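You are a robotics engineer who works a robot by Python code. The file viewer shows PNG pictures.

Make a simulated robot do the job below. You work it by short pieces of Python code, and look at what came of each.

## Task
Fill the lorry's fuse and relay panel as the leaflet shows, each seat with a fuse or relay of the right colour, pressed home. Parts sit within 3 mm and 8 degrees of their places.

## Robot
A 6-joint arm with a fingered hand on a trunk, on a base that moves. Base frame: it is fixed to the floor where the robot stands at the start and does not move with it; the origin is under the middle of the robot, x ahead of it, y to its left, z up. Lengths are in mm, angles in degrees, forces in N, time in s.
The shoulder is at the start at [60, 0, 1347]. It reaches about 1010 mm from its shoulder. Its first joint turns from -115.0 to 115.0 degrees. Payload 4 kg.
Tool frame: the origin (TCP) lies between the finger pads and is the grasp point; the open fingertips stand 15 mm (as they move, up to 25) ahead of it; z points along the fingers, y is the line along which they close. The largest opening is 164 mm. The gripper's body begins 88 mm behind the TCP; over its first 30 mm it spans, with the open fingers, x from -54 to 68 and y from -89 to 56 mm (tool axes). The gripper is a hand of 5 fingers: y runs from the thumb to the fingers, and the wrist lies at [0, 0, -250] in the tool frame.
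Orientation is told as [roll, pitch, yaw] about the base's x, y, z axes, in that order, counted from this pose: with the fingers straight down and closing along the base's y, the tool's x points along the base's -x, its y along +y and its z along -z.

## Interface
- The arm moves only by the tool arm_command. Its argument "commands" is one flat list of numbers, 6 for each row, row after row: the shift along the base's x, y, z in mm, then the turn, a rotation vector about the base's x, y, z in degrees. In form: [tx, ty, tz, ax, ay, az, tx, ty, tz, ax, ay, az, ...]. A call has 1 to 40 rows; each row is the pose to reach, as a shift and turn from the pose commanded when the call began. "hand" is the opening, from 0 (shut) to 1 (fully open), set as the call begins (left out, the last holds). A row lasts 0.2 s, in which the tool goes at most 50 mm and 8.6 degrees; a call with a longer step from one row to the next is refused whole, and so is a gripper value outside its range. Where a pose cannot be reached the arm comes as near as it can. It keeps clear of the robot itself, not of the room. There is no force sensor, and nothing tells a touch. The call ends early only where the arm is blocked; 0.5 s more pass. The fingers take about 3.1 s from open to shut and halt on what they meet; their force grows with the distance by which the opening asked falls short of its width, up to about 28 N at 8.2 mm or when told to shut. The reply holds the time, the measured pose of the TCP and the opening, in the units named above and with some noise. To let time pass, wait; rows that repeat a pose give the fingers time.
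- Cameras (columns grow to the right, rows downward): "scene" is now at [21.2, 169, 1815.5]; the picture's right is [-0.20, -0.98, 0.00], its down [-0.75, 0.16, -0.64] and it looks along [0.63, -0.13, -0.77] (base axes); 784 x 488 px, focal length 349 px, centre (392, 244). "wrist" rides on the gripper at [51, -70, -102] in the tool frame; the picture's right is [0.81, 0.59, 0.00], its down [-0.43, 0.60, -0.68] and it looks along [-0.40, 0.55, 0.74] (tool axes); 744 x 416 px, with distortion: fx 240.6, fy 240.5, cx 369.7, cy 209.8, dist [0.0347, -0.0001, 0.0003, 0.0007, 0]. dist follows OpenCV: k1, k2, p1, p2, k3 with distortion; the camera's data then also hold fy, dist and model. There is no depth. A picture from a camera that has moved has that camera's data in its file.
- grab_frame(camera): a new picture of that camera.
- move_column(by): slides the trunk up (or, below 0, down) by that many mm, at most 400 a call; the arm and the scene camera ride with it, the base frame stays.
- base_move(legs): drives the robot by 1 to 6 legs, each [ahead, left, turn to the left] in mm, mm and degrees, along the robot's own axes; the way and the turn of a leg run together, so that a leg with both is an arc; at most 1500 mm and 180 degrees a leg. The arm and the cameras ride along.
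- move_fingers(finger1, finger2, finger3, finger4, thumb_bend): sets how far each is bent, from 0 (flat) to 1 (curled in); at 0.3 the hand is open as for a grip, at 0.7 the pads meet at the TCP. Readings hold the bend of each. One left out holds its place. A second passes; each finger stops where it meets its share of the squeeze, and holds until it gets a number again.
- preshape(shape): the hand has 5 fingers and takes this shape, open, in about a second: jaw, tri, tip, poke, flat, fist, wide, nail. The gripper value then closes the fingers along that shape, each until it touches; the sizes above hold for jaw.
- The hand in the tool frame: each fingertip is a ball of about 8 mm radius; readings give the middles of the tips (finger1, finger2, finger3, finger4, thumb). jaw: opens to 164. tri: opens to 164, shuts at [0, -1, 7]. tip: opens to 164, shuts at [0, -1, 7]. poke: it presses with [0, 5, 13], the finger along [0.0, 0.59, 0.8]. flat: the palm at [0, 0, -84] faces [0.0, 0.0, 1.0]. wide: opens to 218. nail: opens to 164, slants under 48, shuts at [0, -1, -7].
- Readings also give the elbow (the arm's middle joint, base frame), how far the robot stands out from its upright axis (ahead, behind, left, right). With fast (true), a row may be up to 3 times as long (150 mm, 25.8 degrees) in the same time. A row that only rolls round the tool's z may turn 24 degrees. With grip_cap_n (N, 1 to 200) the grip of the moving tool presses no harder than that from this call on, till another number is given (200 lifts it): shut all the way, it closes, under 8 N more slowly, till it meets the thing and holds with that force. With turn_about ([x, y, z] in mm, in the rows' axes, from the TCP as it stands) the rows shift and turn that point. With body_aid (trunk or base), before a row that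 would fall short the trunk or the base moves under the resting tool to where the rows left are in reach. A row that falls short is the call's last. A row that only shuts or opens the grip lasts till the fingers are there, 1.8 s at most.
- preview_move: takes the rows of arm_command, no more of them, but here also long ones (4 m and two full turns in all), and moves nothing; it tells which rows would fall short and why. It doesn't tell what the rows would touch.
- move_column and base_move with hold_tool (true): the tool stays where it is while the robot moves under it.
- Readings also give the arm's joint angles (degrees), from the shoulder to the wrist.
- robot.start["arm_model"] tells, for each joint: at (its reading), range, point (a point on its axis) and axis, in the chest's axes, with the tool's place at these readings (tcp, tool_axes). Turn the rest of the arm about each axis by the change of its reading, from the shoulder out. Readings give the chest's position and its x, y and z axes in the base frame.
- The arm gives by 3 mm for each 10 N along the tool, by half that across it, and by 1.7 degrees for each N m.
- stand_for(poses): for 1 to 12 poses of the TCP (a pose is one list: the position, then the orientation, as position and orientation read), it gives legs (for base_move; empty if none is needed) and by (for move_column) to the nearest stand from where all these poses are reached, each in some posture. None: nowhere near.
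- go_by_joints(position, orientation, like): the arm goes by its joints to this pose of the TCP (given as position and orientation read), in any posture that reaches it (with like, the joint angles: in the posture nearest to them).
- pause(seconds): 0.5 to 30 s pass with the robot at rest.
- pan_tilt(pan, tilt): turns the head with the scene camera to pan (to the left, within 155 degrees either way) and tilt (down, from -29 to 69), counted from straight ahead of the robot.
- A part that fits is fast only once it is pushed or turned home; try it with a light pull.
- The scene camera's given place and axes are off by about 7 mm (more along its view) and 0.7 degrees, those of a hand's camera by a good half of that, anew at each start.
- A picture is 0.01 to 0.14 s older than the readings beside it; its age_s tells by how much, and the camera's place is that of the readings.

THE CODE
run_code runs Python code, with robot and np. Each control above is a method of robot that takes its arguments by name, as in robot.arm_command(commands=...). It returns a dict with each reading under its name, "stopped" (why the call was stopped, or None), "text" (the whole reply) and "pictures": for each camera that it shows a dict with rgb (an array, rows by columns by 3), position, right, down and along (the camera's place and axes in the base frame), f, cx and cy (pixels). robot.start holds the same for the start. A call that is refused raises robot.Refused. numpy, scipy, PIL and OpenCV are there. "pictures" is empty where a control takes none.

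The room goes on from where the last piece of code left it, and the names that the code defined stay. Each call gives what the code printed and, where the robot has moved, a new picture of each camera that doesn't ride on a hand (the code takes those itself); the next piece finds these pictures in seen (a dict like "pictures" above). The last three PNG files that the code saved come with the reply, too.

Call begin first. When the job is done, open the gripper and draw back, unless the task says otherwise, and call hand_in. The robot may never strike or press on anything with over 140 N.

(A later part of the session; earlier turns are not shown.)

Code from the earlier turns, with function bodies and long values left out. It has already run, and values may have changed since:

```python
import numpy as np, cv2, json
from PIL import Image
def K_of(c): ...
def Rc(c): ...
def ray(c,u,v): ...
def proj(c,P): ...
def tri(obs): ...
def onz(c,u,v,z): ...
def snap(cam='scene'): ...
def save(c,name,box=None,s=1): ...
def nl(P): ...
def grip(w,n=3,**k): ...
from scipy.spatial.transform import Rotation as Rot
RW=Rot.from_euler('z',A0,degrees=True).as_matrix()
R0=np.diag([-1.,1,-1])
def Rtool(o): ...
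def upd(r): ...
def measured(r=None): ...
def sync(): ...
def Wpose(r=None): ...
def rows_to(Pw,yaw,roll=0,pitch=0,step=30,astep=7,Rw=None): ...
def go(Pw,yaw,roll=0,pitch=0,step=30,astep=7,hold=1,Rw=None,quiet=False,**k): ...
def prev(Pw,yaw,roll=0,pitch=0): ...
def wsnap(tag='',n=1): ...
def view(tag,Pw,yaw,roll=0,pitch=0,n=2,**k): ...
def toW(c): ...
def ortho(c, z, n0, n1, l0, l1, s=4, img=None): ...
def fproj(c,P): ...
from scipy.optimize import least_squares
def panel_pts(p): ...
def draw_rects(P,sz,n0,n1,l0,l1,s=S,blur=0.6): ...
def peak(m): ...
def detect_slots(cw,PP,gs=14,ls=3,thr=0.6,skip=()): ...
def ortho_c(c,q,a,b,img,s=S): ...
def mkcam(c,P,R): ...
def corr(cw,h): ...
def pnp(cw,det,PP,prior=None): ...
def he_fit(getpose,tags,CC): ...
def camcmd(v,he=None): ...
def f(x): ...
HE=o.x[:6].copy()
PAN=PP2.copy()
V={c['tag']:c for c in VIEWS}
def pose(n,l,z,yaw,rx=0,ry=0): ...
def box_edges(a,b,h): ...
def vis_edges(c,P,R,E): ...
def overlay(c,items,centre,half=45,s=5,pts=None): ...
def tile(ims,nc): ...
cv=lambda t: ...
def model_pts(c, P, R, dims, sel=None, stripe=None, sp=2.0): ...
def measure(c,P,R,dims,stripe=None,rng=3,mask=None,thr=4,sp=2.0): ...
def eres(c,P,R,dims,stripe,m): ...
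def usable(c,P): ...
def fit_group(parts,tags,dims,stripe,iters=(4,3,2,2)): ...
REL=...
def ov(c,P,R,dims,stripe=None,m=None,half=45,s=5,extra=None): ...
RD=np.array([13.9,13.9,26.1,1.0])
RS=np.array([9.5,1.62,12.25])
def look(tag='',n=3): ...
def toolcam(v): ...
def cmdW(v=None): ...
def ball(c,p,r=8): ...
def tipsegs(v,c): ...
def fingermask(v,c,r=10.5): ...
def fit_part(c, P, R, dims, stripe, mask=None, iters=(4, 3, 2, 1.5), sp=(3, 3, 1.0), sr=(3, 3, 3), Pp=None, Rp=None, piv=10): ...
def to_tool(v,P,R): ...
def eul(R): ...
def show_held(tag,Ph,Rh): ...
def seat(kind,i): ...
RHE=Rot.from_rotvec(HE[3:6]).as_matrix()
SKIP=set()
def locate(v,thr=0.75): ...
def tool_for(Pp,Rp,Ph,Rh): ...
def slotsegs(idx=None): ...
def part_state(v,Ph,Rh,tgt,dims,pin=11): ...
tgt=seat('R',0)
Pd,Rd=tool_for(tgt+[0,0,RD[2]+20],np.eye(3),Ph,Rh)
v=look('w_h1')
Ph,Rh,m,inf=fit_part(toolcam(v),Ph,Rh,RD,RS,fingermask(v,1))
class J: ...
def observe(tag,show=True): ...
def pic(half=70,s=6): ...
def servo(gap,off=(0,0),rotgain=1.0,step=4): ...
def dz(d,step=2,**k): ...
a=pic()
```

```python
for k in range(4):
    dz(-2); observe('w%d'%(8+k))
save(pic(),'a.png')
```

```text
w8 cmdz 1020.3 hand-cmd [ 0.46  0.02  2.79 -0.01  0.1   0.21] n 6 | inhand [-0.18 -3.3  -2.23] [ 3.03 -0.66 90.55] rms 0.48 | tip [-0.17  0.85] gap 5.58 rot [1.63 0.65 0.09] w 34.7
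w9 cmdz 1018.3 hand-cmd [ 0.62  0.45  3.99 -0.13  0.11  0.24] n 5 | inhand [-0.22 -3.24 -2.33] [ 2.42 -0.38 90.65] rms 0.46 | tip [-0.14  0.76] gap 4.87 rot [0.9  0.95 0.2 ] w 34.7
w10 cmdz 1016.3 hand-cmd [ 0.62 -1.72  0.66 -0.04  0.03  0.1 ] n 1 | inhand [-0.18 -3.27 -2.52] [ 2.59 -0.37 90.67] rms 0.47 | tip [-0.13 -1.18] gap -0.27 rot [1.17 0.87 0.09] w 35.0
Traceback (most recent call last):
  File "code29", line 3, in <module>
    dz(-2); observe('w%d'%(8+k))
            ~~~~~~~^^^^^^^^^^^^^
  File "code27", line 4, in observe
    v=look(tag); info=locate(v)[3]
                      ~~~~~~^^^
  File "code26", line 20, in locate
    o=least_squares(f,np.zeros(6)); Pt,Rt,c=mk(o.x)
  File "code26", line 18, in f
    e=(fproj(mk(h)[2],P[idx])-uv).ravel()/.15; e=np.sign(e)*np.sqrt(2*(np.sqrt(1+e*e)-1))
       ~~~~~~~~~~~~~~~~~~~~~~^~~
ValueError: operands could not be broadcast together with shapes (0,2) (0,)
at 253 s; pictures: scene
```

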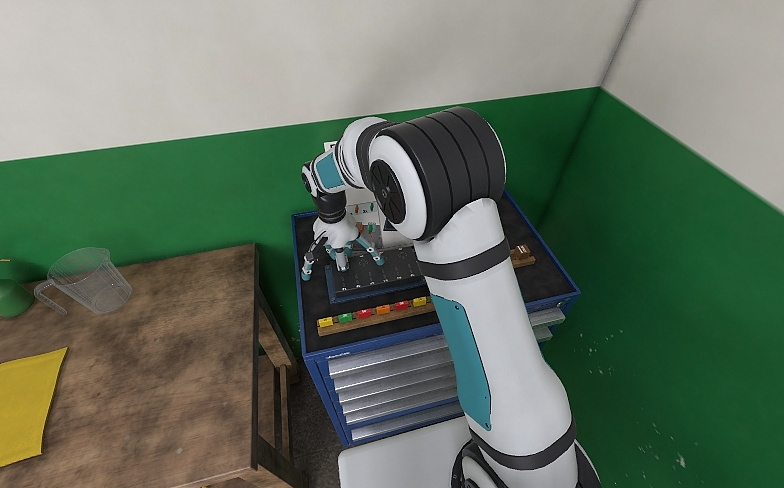

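```python
MOFF=np.mean([RW.T@(V[t]['mP']-V[t]['cmdP']) for t in V if 'mP' in V[t] and t[0] in 'cfr'],0); print(MOFF)
def locate(v,thr=0.75):
    Pt0,Rt0=cmdW(v); P,_=panel_pts(PAN)
    def mk(h):
        Rn=Rot.from_rotvec(h[3:],degrees=True).as_matrix()@Rt0
        return Pt0+h[:3],Rn,mkcam(v,Pt0+h[:3]+Rn@HE[:3],Rn@RHE)
    dm=RW.T@v['mP']-MOFF-Pt0; h0=np.zeros(6); sig=np.array([1,1,1.])
    if dm[2]>1.5: h0[2]=dm[2]; h0[:2]=.5*dm[:2]; sig=np.array([1.3,1.3,1.3])
    h=h0.copy(); e=np.zeros(1)
    for ls in (2.6,1.4):
        det=detect_slots(mk(h)[2],PAN,gs=0,ls=ls,thr=thr,skip=SKIP)
        for k in range(2):
            if not det: break
            idx=[d[0] for d in det]; uv=np.array([d[1] for d in det])
            def f(h):
                e=(fproj(mk(h)[2],P[idx])-uv).ravel()/.15; e=np.sign(e)*np.sqrt(2*(np.sqrt(1+e*e)-1))
                return np.r_[e,(h-h0)[:3]/sig,h[3:]/.25]
            h=least_squares(f,h).x
            e=np.linalg.norm(fproj(mk(h)[2],P[idx])-uv,axis=1); det=[d for d,ee in zip(det,e) if ee<.6]
    Pt,Rt,c=mk(h); v['aP'],v['aR'],v['ac']=Pt,Rt,c
    return Pt,Rt,c,dict(n=len(det),rms=round(float(np.sqrt(np.mean(e**2))),2),d=h,dm=dm)
def observe(tag,show=True,v=None):
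    v=look(tag) if v is None else v; info=locate(v)[3]
    Ph,Rh,m,inf=fit_part(toolcam(v),J.Ph,J.Rh,J.dims,J.stripe,fingermask(v,1),Pp=J.Pp,Rp=J.Rp,**J.kw)
    J.Ph,J.Rh,J.v,J.m,J.info=Ph,Rh,v,m,info; s=part_state(v,Ph,Rh,J.tgt,J.dims); J.s=s
    if show: print(tag,'cmdz %.1f'%cmdW(v)[0][2],'give',info['d'][:3],'(%.1f)'%info['dm'][2],'n',info['n'],'| inhand',Ph,eul(R0@Rh),'rms %.2f'%inf['rms'],'| tip',s['tip'][:2],'gap %.2f'%s['bottom'][2],'rot',s['rot'],'w',v['width'])
    return v
for t in('w9','w10','w11'): observe(t,v=V[t])
save(pic(),'a.png')
```

```text
[-0.57 -0.92  0.79]
w9 cmdz 1018.3 give [0.58 0.49 4.45] (4.8) n 6 | inhand [-0.22 -3.23 -2.32] [ 2.42 -0.37 90.65] rms 0.46 | tip [-0.17  0.95] gap 5.32 rot [1.14 0.93 0.18] w 34.7
w10 cmdz 1016.3 give [0.63 0.27 5.75] (5.5) n 6 | inhand [-0.19 -3.26 -2.51] [ 2.61 -0.37 90.67] rms 0.47 | tip [-0.18  0.89] gap 4.82 rot [1.32 0.98 0.19] w 35.0
w11 cmdz 1014.3 give [0.61 0.21 6.92] (7.8) n 6 | inhand [-0.2  -3.17 -2.77] [ 2.67 -0.23 90.65] rms 0.46 | tip [-0.18  0.91] gap 4.25 rot [1.47 1.09 0.18] w 35.0
at 253 s; pictures: a.png
```

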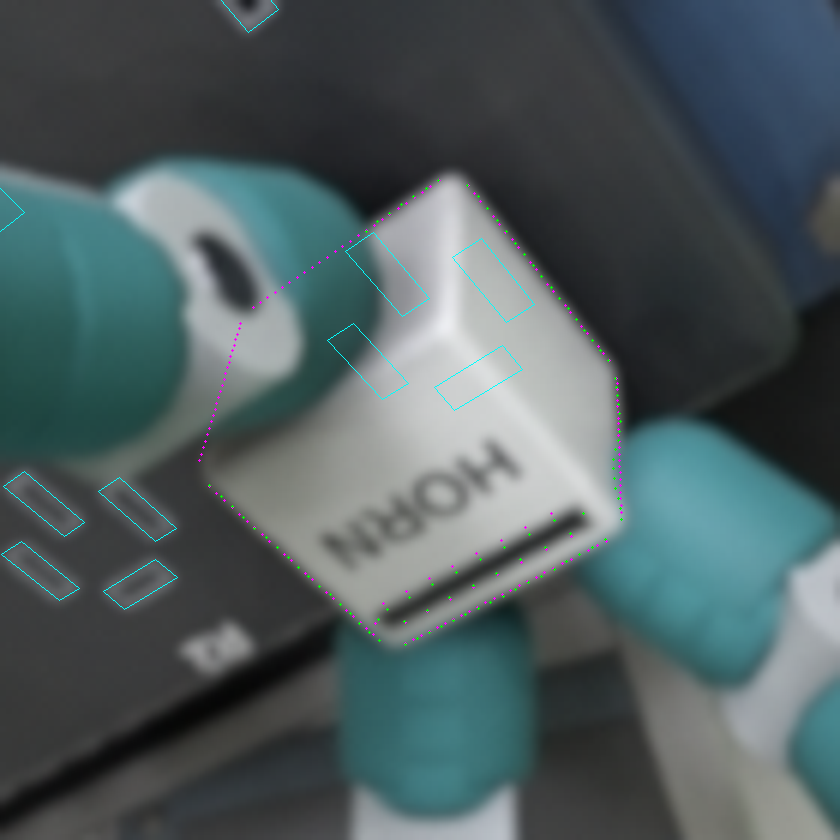

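```python
upd(grip(10,n=3,grip_cap_n=28)); observe('w12')
for k in range(3):
    dz(-2); observe('w%d'%(13+k))
save(pic(),'a.png')
```

```text
w12 cmdz 1014.3 give [0.45 0.17 6.33] (7.0) n 5 | inhand [-0.16 -2.71 -3.22] [ 2.66  0.23 90.76] rms 0.51 | tip [-0.14  0.89] gap 4.11 rot [1.42 1.52 0.28] w 35.5
w13 cmdz 1012.3 give [0.66 0.32 7.94] (8.6) n 5 | inhand [-0.16 -2.69 -3.45] [ 2.45  0.61 90.99] rms 0.51 | tip [-0.16  0.9 ] gap 3.93 rot [1.21 1.9  0.54] w 36.0
w14 cmdz 1010.3 give [0.06 0.25 6.36] (6.5) n 5 | inhand [-0.23 -2.53 -3.56] [ 2.52 -0.05 91.03] rms 0.48 | tip [-0.17  0.78] gap 0.46 rot [1.24 1.23 0.57] w 35.7
w15 cmdz 1008.3 give [ 0.28 -0.03  7.87] (8.1) n 6 | inhand [-0.23 -2.84 -3.73] [ 2.92 -0.3  91.11] rms 0.48 | tip [-0.12  0.78] gap 0.14 rot [1.65 1.02 0.64] w 36.3
at 258 s; pictures: scene, a.png
```

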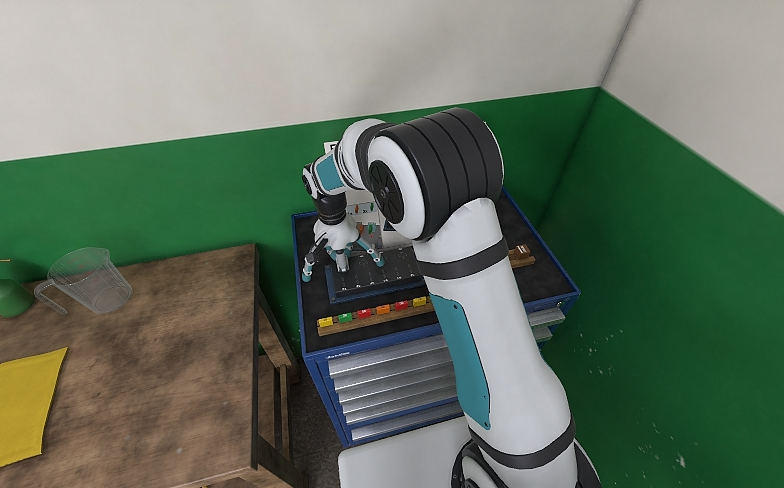

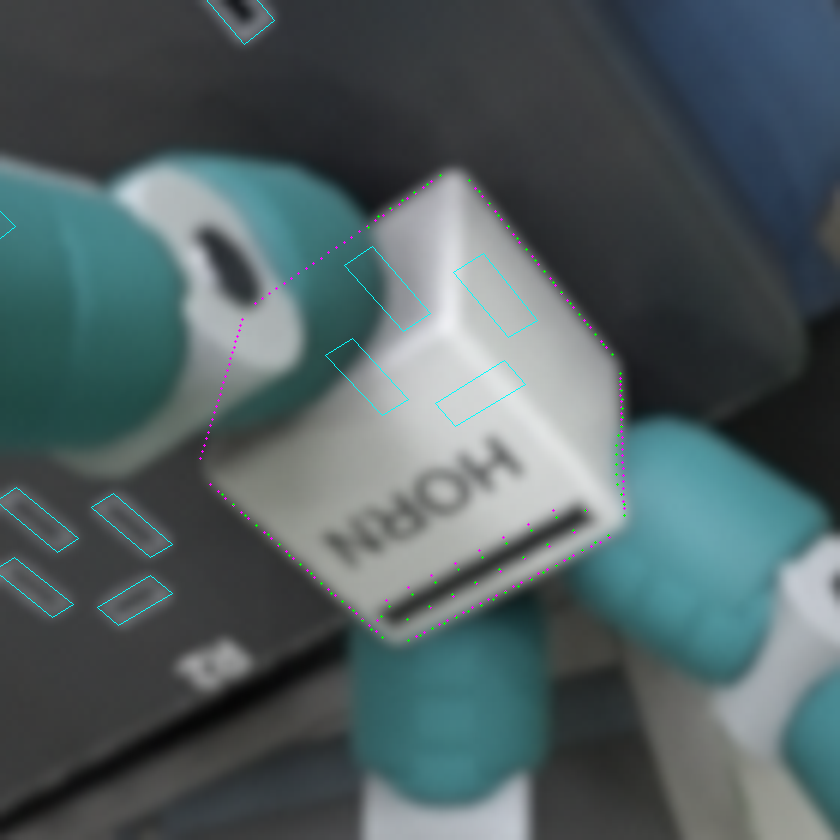

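```python
dz(-2); observe('w16')
dz(9); observe('w17')
dz(2); observe('w18')
dz(1.5); observe('w19')
```

```text
w16 cmdz 1006.3 give [-0.25  0.2   9.2 ] (9.0) n 6 | inhand [-0.37 -2.79 -4.25] [ 2.82 -0.89 90.83] rms 0.47 | tip [-0.18  0.81] gap -0.01 rot [1.53 0.4  0.38] w 36.1
w17 cmdz 1015.3 give [-0.23 -0.15  1.24] (2.1) n 6 | inhand [-0.1  -2.89 -3.13] [ 2.89 -1.19 90.92] rms 0.45 | tip [-0.12  0.77] gap -0.08 rot [1.63 0.14 0.46] w 35.6
w18 cmdz 1017.3 give [-0.18 -0.08 -0.49] (0.3) n 6 | inhand [-0.14 -3.01 -2.99] [ 2.92 -1.3  90.95] rms 0.46 | tip [-0.14  0.83] gap 0.05 rot [1.68 0.05 0.48] w 35.6
w19 cmdz 1018.8 give [-0.14 -0.07 -1.44] (-1.9) n 6 | inhand [-0.11 -3.21 -2.66] [ 2.85 -1.53 90.86] rms 0.49 | tip [-0.14  0.85] gap 0.27 rot [ 1.66 -0.18  0.36] w 34.9
at 262 s; pictures: scene
```

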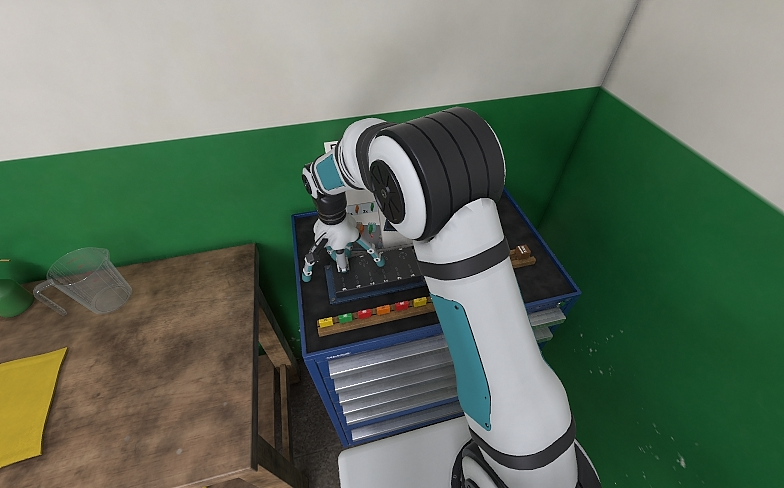

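```python
dz(-2); upd(grip(46,n=5)); observe('w20')
dz(15,step=5); dz(45,step=15)
SKIP|={12,13,14,15}
ims=[]
for t in('c2','f0','f12','leaf2','r2','f1'):
    c=cv(t); u,v_=np.round(fproj(c,[720,-255,980])[0]).astype(int); print(t,u-50,v_-50)
    ims.append(np.array(Image.fromarray(c['rgb']).crop((u-50,v_-50,u+50,v_+50)).resize((400,400),Image.BICUBIC)))
save(tile(ims,3),'a.png')
```

```text
w20 cmdz 1016.8 give [ 0.2   0.36 -0.2 ] (0.3) n 6 | inhand [ 0.14 -3.43 -3.87] [ 1.48 -0.79 90.57] rms 0.37 | tip [-0.47  0.66] gap 0.71 rot [0.28 0.56 0.07] w 45.7
c2 230 80
f0 338 168
f12 188 137
leaf2 359 83
r2 350 189
f1 247 168
at 267 s; pictures: scene, a.png
```

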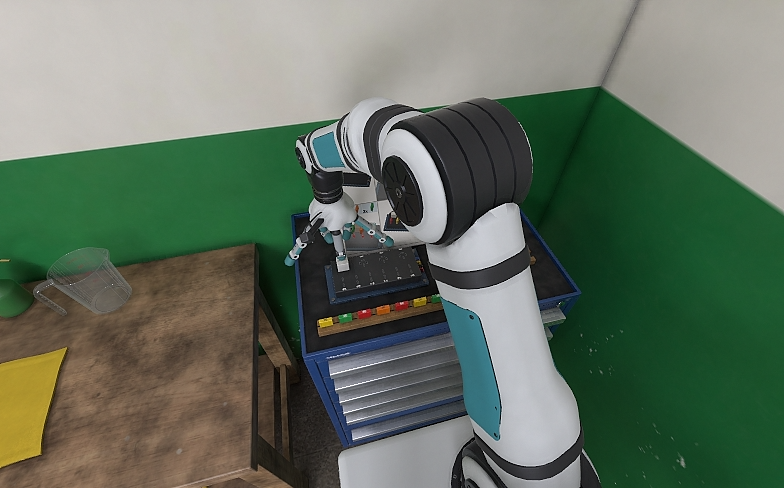

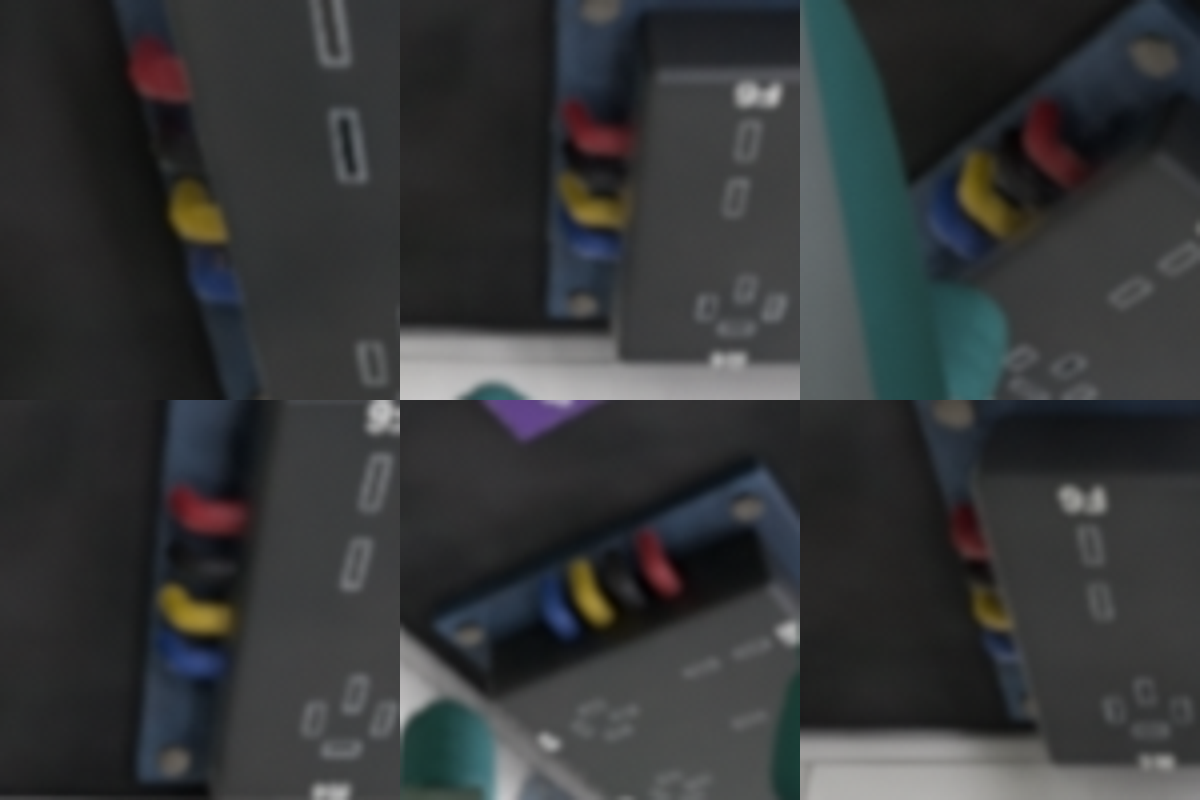

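```python
print('red top',tri([(cv('f0'),338+222/4,168+140/4),(cv('f12'),188+272/4,137+172/4),(cv('leaf2'),359+232/4,83+117/4),(cv('r2'),350+272/4,189+185/4)]))
print('panel corner',tri([(cv('f0'),338+250/4,168+75/4),(cv('f12'),188+360/4,137+155/4),(cv('r2'),350+372/4,189+183/4)]))
def goto_yaw(Pw,y0,y1,z=1090):
    n=int(np.ceil(abs(y1-y0)/90)) or 1; P0=cmdW()[0]
    for k in range(1,n+1):
        p=P0+(np.array(Pw)-P0)*k/n; go(p,y0+(y1-y0)*k/n,quiet=True,hold=0,step=35,astep=12)
go([690,-200,1090],-90,quiet=True)
go([680,-354,1085],-180,quiet=True)
print(prev([677,-354,1060],-270)); print(prev([677,-354,1001],-270))
```

```text
red top (array([ 698.15, -250.99,  982.7 ]), [0.3, 0.2, 1.2, 0.8])
panel corner (array([ 669.6 , -247.61,  994.55]), [0.8, 1.2, 0.6])
every row is in reach
fingertips at the last pose, as now bent (base frame): [[835.0, -173.0, 1072.0], [743.0, -107.0, 1055.0], [730.0, -74.0, 1055.0], [753.0, 36.0, 1071.0], [788.0, -70.0, 1054.0]]
every row is in reach
fingertips at the last pose, as now bent (base frame): [[835.0, -173.0, 1013.0], [743.0, -107.0, 996.0], [730.0, -74.0, 996.0], [753.0, 36.0, 1012.0], [788.0, -70.0, 995.0]]
at 273 s; pictures: scene
```

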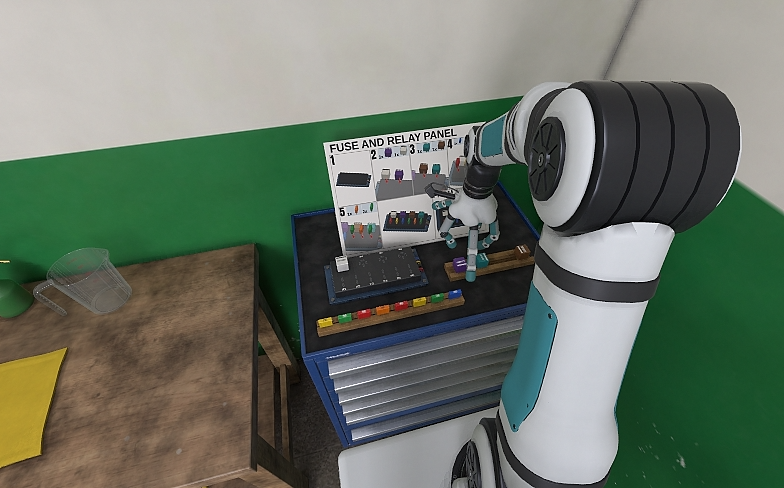

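```python
def fit_held(v,Ph,Rh,Pp=None,Rp=None,**k):
    return fit_part(toolcam(v),Ph,Rh,J.dims,J.stripe,fingermask(v,1),Pp=Pp,Rp=Rp,**k)
def hpic(v,Ph,Rh,m,half=55,s=5): return ov(toolcam(v),Ph,Rh,J.dims,J.stripe,m,half=half,s=s)
def approach(name,par,yaw,want,depth):
    # want: xy of the part's middle in the tool; depth: TCP below the part's top
    P,R=pose(*par); Rt=Rtool([0,0,yaw]); Pt=P-Rt@[want[0],want[1],0]-[0,0,depth]
    go(Pt+[0,0,60],yaw,quiet=True); go(Pt+[0,0,24],yaw,step=12,quiet=True)
    v=look(name+'_a'); Ph0,Rh0=to_tool(v,P,R); Ph,Rh,m,inf=fit_held(v,Ph0,Rh0,sp=(2,2,.5),sr=(.5,.5,2)); print('above: off',Ph-Ph0,'rms %.2f'%inf['rms'])
    assert np.linalg.norm(Ph-Ph0)<3
    ims=[hpic(v,Ph,Rh,m)]
    go(Pt,yaw,step=6,quiet=True)
    v=look(name+'_b'); Ph0,Rh0=to_tool(v,P,R); Ph,Rh,m,inf=fit_held(v,Ph0,Rh0,sp=(2,2,.5),sr=(.5,.5,2)); show_held('down',Ph,Rh)
    d=np.r_[Ph[:2]-want,0]
    if np.linalg.norm(d)>0.6:
        go(Pt+Rt@d,yaw,quiet=True); v=look(name+'_b'); Ph,Rh,m,inf=fit_held(v,Ph-d,Rh0,sp=(2,2,.5),sr=(.5,.5,2)); show_held('centred',Ph,Rh)
    J.Ph,J.Rh,J.Rh0=Ph,Rh,Rh0; J.ims=ims+[hpic(v,Ph,Rh,m)]
def close_lift(name,w1,w2,cap):
    grip(w1,n=4); r=upd(grip(w2,n=8,grip_cap_n=cap)); 
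    v=look(name+'_c'); Ph,Rh,m,inf=fit_held(v,J.Ph,J.Rh,sp=(3,3,1)); show_held('gripped',Ph,Rh); print(r['width'],r['fingertips']); J.ims.append(hpic(v,Ph,Rh,m))
    dz(20,step=5); dz(55,step=15)
    v=look(name+'_d'); Ph,Rh,m,inf=fit_held(v,Ph,Rh,sp=(3,3,1)); show_held('lifted',Ph,Rh); print(inf); J.ims.append(hpic(v,Ph,Rh,m))
    J.Ph,J.Rh,J.Pp,J.Rp=Ph,Rh,Ph.copy(),Rh.copy(); save(tile(J.ims,2),'a.png')
go([677,-354,1075],-270,quiet=True)
approach('p',REL['purple'],-270,np.array([0,-3.0]),2.1)
close_lift('p',36,10,22)
```

```text
above: off [ 0.06 -0.8   0.24] rms 0.30
down top in tool [-0.41 -4.39 -1.84] tilt/yaw [-0.14 -0.02 89.65]
centred top in tool [-0.35 -2.3  -1.85] tilt/yaw [ 0.02  0.08 89.94]
gripped top in tool [-0.26 -2.67 -3.24] tilt/yaw [ 0.1  -0.04 88.9 ]
28.6 [[90.6, -28.8, 5.7], [10.8, 16.6, 5.5], [-11.0, 16.6, 5.6], [-94.3, -31.1, 3.0], [-0.4, -21.0, 5.3]]
lifted top in tool [-0.31 -3.3  -3.33] tilt/yaw [-0.34 -1.71 89.2 ]
{'x': array([-0.14, -0.33, -0.09, -1.66, -0.47, -0.29]), 'sd': array([0.29, 0.34, 0.51, 1.  , 0.81, 0.69]), 'rms': np.float64(0.30864725115580527), 'n': 82}
at 288 s; pictures: scene, a.png
```

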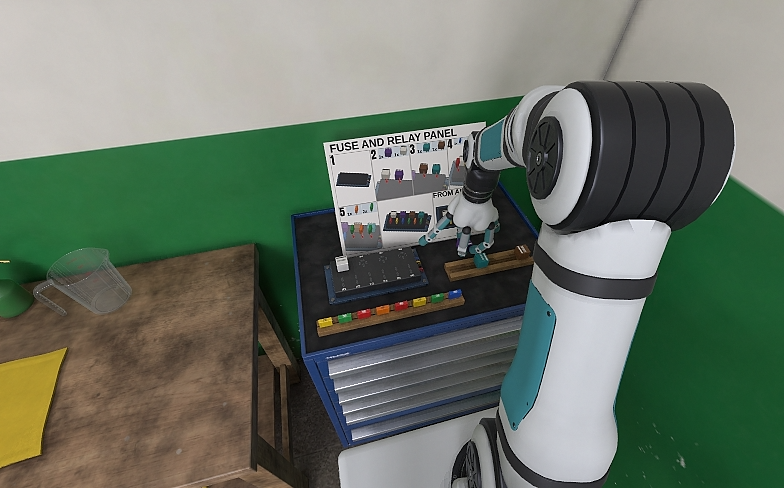

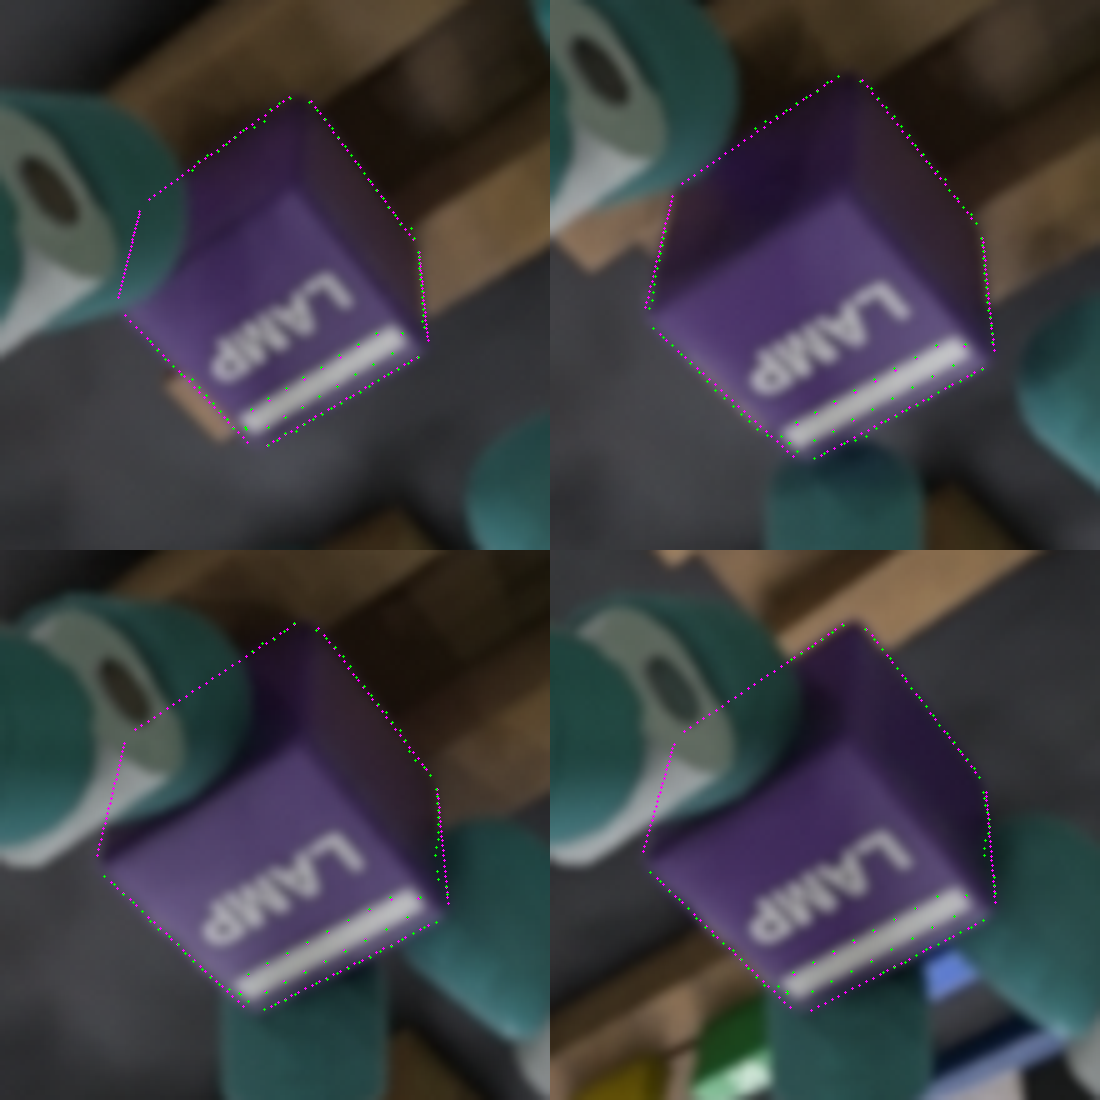

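```python
go([680,-300,1085],-180,quiet=True); go([700,-200,1085],-90,quiet=True)
def hover(name,gap=20):
    Pd,Rd=tool_for(J.tgt+[0,0,J.dims[2]+gap],J.Rt,J.Ph,J.Rh)
    go([Pd[0],Pd[1],1072],0,Rw=Rd,quiet=True); go(Pd,0,Rw=Rd,step=10,quiet=True); observe(name+'_h')
J.tgt=seat('R',1); J.Rt=np.eye(3)
hover('p'); a=pic(half=110,s=4)
servo(14.5,rotgain=.5); observe('p1')
save(tile([a,pic(half=110,s=4)],2),'a.png')
```

```text
p_h cmdz 1036.4 give [-0.09 -0.22  0.13] (-0.4) n 7 | inhand [-0.28 -4.05 -3.27] [ 0.57 -1.23 89.88] rms 0.45 | tip [-1.15  0.42] gap 20.09 rot [0.95 0.47 0.56] w 27.5
p1 cmdz 1030.8 give [-0.23 -0.65 -0.02] (0.1) n 7 | inhand [-0.08 -4.23 -3.52] [ 0.38 -1.02 89.17] rms 0.47 | tip [-0.55 -0.35] gap 14.62 rot [ 0.33  0.61 -0.15] w 27.5
at 299 s; pictures: scene, a.png
```

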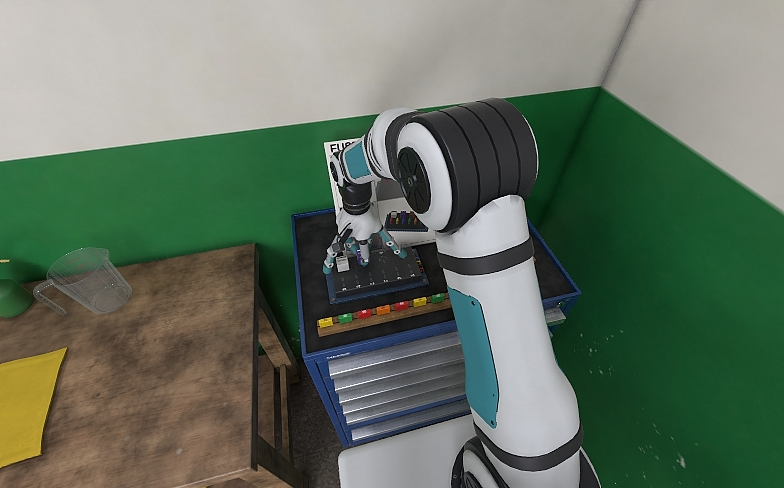

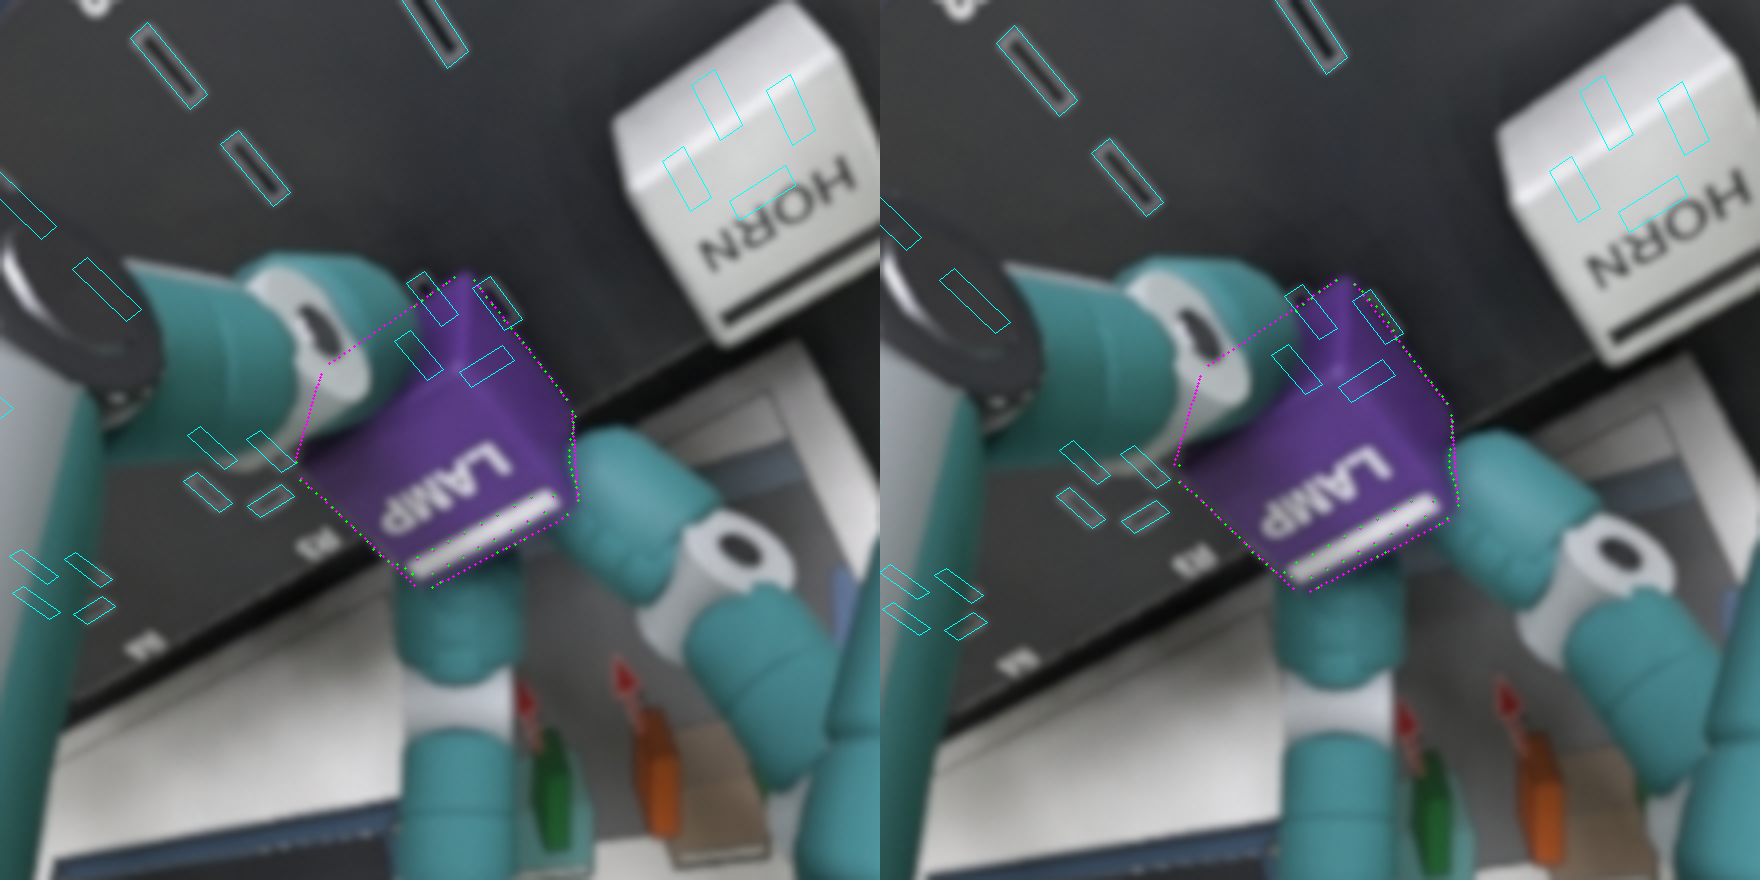

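```python
def feed(name,stall=7.5,until=6.5,nmax=8):
    for k in range(nmax):
        dz(-1.5 if J.s['bottom'][2]<12 else -2); observe('%s_f%d'%(name,k)); g=J.s['bottom'][2]; give=J.info['d'][2]
        slip=J.Pp[2]-J.Ph[2]
        if g>stall and give+slip>4: print('stalls'); return False
        if np.abs(J.s['rot']).max()>5: print('tilts'); return False
        if g<until: return True
    return False
def press(name,maxgive=11.5,home=1.3):
    n=0
    for k in range(12):
        dz(-2); observe('%s_p%d'%(name,k)); g=J.s['bottom'][2]; give=J.info['d'][2]
        if g<home: n+=1
        if n>=2 and give>7: return True
        if give>maxgive or np.abs(J.s['rot']).max()>5 or J.Pp[2]-J.Ph[2]>5: print('limit'); return False
servo(12.5,off=(-.1,.4),rotgain=.3); observe('p2')
ok=feed('p')
if ok:
    upd(grip(10,n=3,grip_cap_n=28)); print(press('p'))
save(pic(),'a.png')
```

```text
p2 cmdz 1028.7 give [ 0.31 -0.78  0.33] (1.2) n 7 | inhand [-0.24 -3.75 -3.42] [ 1.03 -0.1  89.29] rms 0.59 | tip [0.38 0.48] gap 12.74 rot [ 0.78  1.25 -0.05] w 27.5
p_f0 cmdz 1026.7 give [ 0.09 -0.43  0.32] (1.3) n 7 | inhand [-0.24 -3.76 -3.47] [ 0.87 -0.17 89.34] rms 0.51 | tip [0.21 0.73] gap 10.78 rot [0.61 1.16 0.03] w 27.5
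p_f1 cmdz 1025.2 give [-0.25 -0.39  0.82] (0.5) n 7 | inhand [-0.11 -3.76 -3.59] [ 0.03  0.12 89.25] rms 0.45 | tip [-0.35  0.34] gap 9.91 rot [-0.25  1.5  -0.08] w 27.5
p_f2 cmdz 1023.7 give [ 0.11 -0.37  1.21] (0.8) n 8 | inhand [-0.05 -3.64 -3.8 ] [-0.14  0.69 89.37] rms 0.40 | tip [-0.23  0.31] gap 9.02 rot [-0.4   2.07  0.07] w 27.8
p_f3 cmdz 1022.2 give [-0.03 -0.78  1.92] (0.9) n 8 | inhand [-0.08 -3.6  -3.89] [ 0.48  0.7  89.23] rms 0.44 | tip [-0.34  0.27] gap 8.31 rot [ 0.19  2.09 -0.09] w 27.9
p_f4 cmdz 1020.7 give [-0.01 -0.51  2.62] (2.5) n 8 | inhand [-0.17 -3.61 -3.84] [ 0.2   0.64 89.32] rms 0.48 | tip [-0.24  0.28] gap 7.45 rot [-0.06  1.95  0.03] w 28.2
p_f5 cmdz 1019.2 give [ 0.03 -0.41  2.94] (2.9) n 8 | inhand [-0.28 -3.6  -3.82] [ 0.13  0.69 89.41] rms 0.49 | tip [-0.23  0.22] gap 6.25 rot [-0.14  2.02  0.1 ] w 28.2
p_p0 cmdz 1017.2 give [ 0.08 -0.2   4.26] (5.7) n 8 | inhand [-0.07 -3.66 -4.47] [-0.41  0.63 89.6 ] rms 0.50 | tip [-0.21  0.29] gap 6.23 rot [-0.67  1.96  0.29] w 28.6
p_p1 cmdz 1015.2 give [ 0.11 -0.42  5.4 ] (5.4) n 8 | inhand [-0.13 -3.6  -4.52] [-0.12  0.8  89.59] rms 0.51 | tip [-0.23  0.21] gap 5.42 rot [-0.37  2.15  0.27] w 29.0
p_p2 cmdz 1013.2 give [ 0.23 -0.75  6.75] (6.6) n 8 | inhand [-0.15 -3.72 -4.76] [ 0.41  0.9  89.5 ] rms 0.52 | tip [-0.29  0.21] gap 5.02 rot [0.18 2.26 0.18] w 29.2
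p_p3 cmdz 1011.2 give [ 0.11 -0.41  8.1 ] (7.8) n 8 | inhand [-0.09 -3.72 -4.91] [-0.21  0.77 89.54] rms 0.54 | tip [-0.3  0.2] gap 4.51 rot [-0.46  2.07  0.23] w 29.2
p_p4 cmdz 1009.2 give [-0.44 -0.54  6.15] (5.1) n 8 | inhand [-0.27 -3.54 -4.96] [ 0.06 -0.07 89.57] rms 0.49 | tip [-0.15  0.05] gap 0.60 rot [-0.22  1.29  0.28] w 29.8
p_p5 cmdz 1007.2 give [-0.43 -0.73  7.61] (6.9) n 8 | inhand [-0.37 -3.89 -5.24] [ 0.52 -0.49 89.49] rms 0.47 | tip [-0.21  0.08] gap 0.34 rot [0.26 0.86 0.2 ] w 29.7
True
at 314 s; pictures: scene, a.png
```

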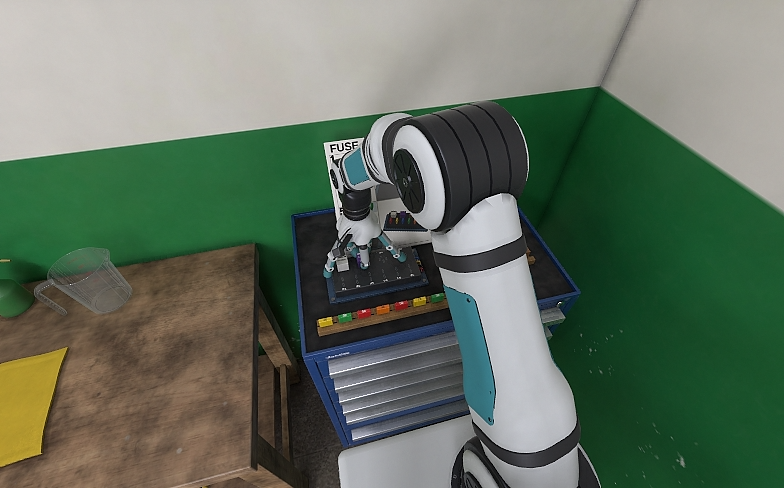

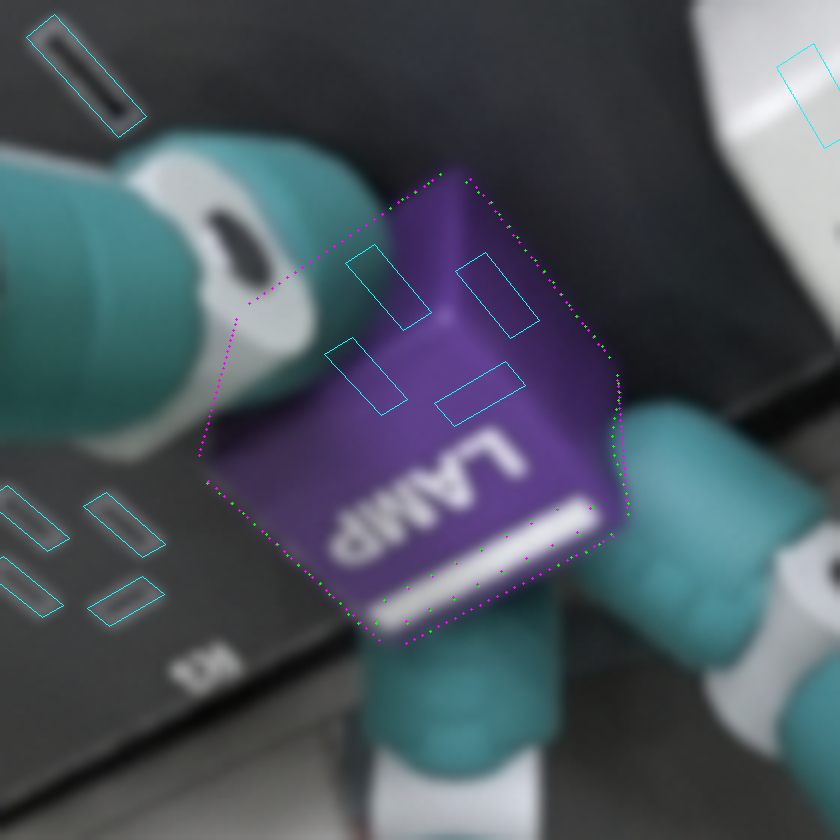

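```python
def finish(name,wopen):
    dz(J.info['d'][2]+1.0); observe(name+'_u')
    up=J.info['d'][2]+2.0; dz(up); observe(name+'_pull')
    held=J.s['bottom'][2]<1.5 and J.info['d'][2]<-0.7
    dz(-1.8)
    if not held: print('CHECK: pull test unclear'); return False
    upd(grip(wopen,n=5)); observe(name+'_rel'); J.last=pic()
    dz(15,step=5); dz(50,step=15); return True
assert finish('p',46); SKIP|={16,17,18,19}
go([690,-300,1085],-60,quiet=True); go([679,-500,1080],0,quiet=True)
approach('b',REL['brown'],0,np.array([0,-3.0]),2.1)
close_lift('b',36,10,22)
```

```text
p_u cmdz 1015.8 give [-0.39 -0.8   0.16] (0.4) n 8 | inhand [-0.38 -3.94 -4.07] [ 0.66 -0.6  89.75] rms 0.49 | tip [-0.18  0.1 ] gap 0.33 rot [0.44 0.77 0.46] w 28.8
p_pull cmdz 1018.0 give [-0.24 -0.85 -1.57] (-1.4) n 8 | inhand [-0.46 -3.9  -3.48] [ 0.85 -0.18 89.76] rms 0.51 | tip [-0.27  0.12] gap 0.17 rot [0.68 1.17 0.43] w 28.9
p_rel cmdz 1016.2 give [ 0.49 -0.52 -0.12] (0.4) n 8 | inhand [-0.34 -4.87 -4.17] [ 0.16 -0.45 89.15] rms 0.32 | tip [-0.3   0.06] gap 0.52 rot [-0.11  0.89 -0.18] w 45.7
above: off [-0.3  -0.85 -0.09] rms 0.35
down top in tool [-0.25 -3.89 -2.05] tilt/yaw [-0.02 -0.13 90.36]
centred top in tool [-0.48 -2.81 -1.96] tilt/yaw [-0.09 -0.06 90.19]
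gripped top in tool [-1.04 -2.57 -2.32] tilt/yaw [-0.92 -0.53 90.37]
27.7 [[95.5, -31.2, 2.2], [10.7, 17.0, 5.7], [-11.5, 17.1, 5.9], [-93.4, -30.6, 4.1], [0.2, -21.6, 5.7]]
lifted top in tool [-0.96 -3.26 -2.2 ] tilt/yaw [-1.98 -1.21 90.34]
{'x': array([-0.1 , -0.57,  0.11, -0.68, -1.05,  0.04]), 'sd': array([0.28, 0.34, 0.5 , 0.94, 0.7 , 0.59]), 'rms': np.float64(0.25879387067835175), 'n': 86}
at 339 s; pictures: scene, a.png
```

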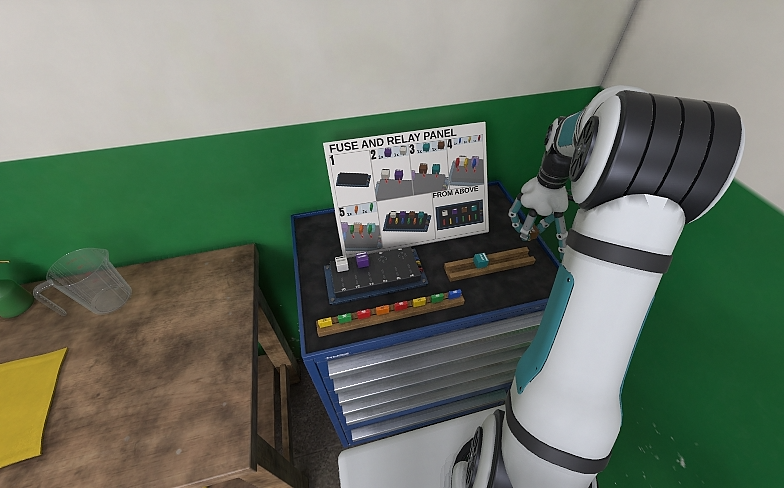

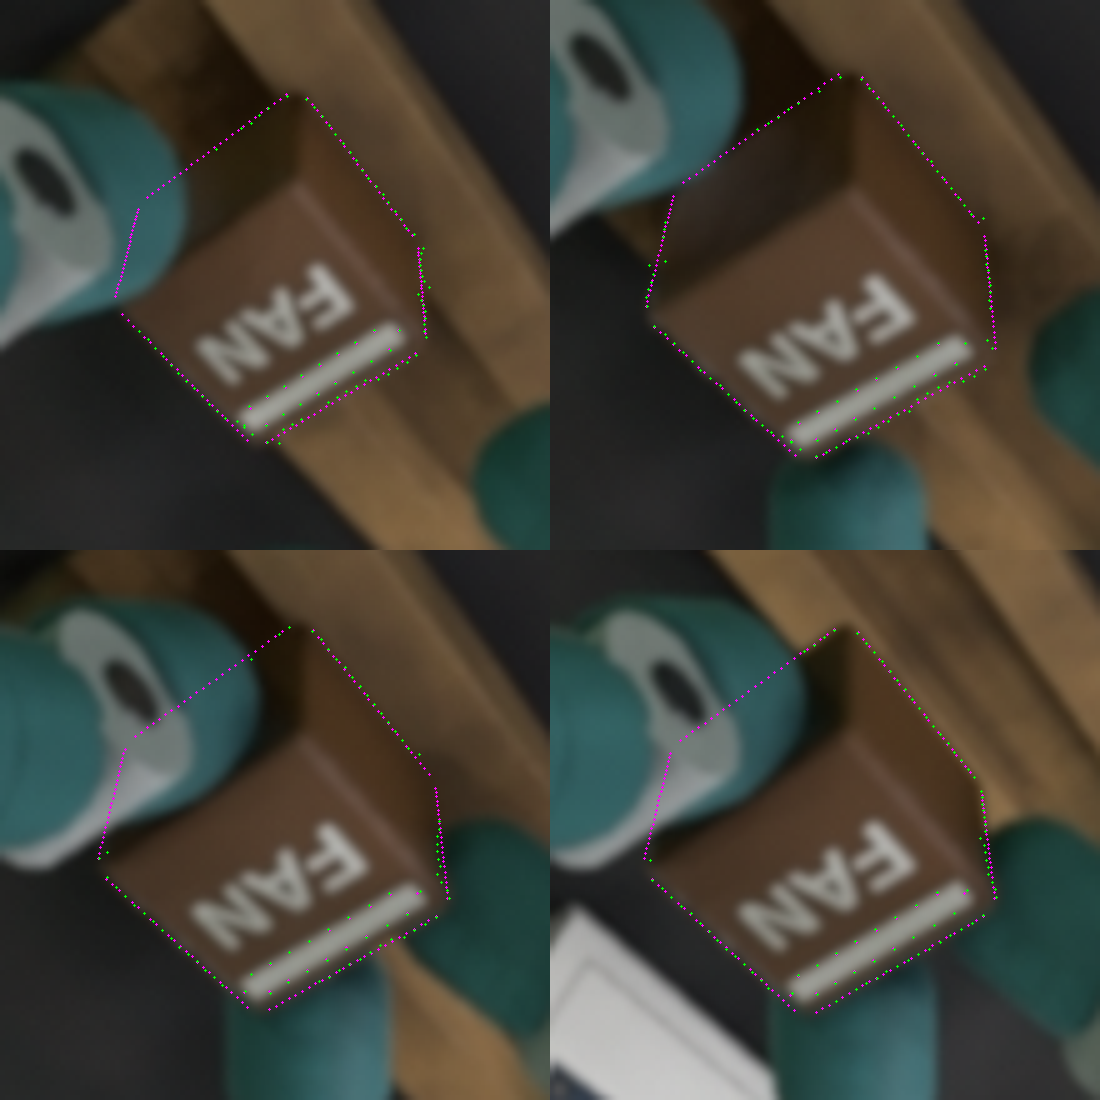

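```python
go([690,-400,1085],-60,quiet=True); go([710,-230,1085],-90,quiet=True)
J.tgt=seat('R',2); J.Rt=np.eye(3)
hover('b'); a=pic(half=110,s=4)
servo(15,off=(-.2,.2),rotgain=.5); observe('b1')
servo(12.5,off=(-.2,.2),rotgain=.3); observe('b2')
save(tile([a,pic(half=110,s=4)],2),'a.png')
```

```text
b_h cmdz 1037.6 give [-0.21  0.47  0.28] (0.4) n 7 | inhand [-0.81 -3.82 -2.25] [-1.87 -1.01 91.87] rms 0.51 | tip [-0.87  0.71] gap 20.35 rot [0.18 0.16 1.64] w 27.5
b1 cmdz 1032.3 give [0.38 0.12 0.65] (0.1) n 6 | inhand [-0.56 -4.09 -2.63] [-2.01 -1.07 91.24] rms 0.43 | tip [ 0.11 -0.  ] gap 15.77 rot [-0.07  0.11  0.18] w 27.5
b2 cmdz 1029.0 give [ 0.16 -0.22  0.33] (-0.3) n 7 | inhand [-0.35 -4.28 -2.95] [-1.96 -0.98 90.77] rms 0.50 | tip [-0.68  0.08] gap 12.51 rot [-0.01  0.21 -0.25] w 27.7
at 350 s; pictures: scene, a.png
```

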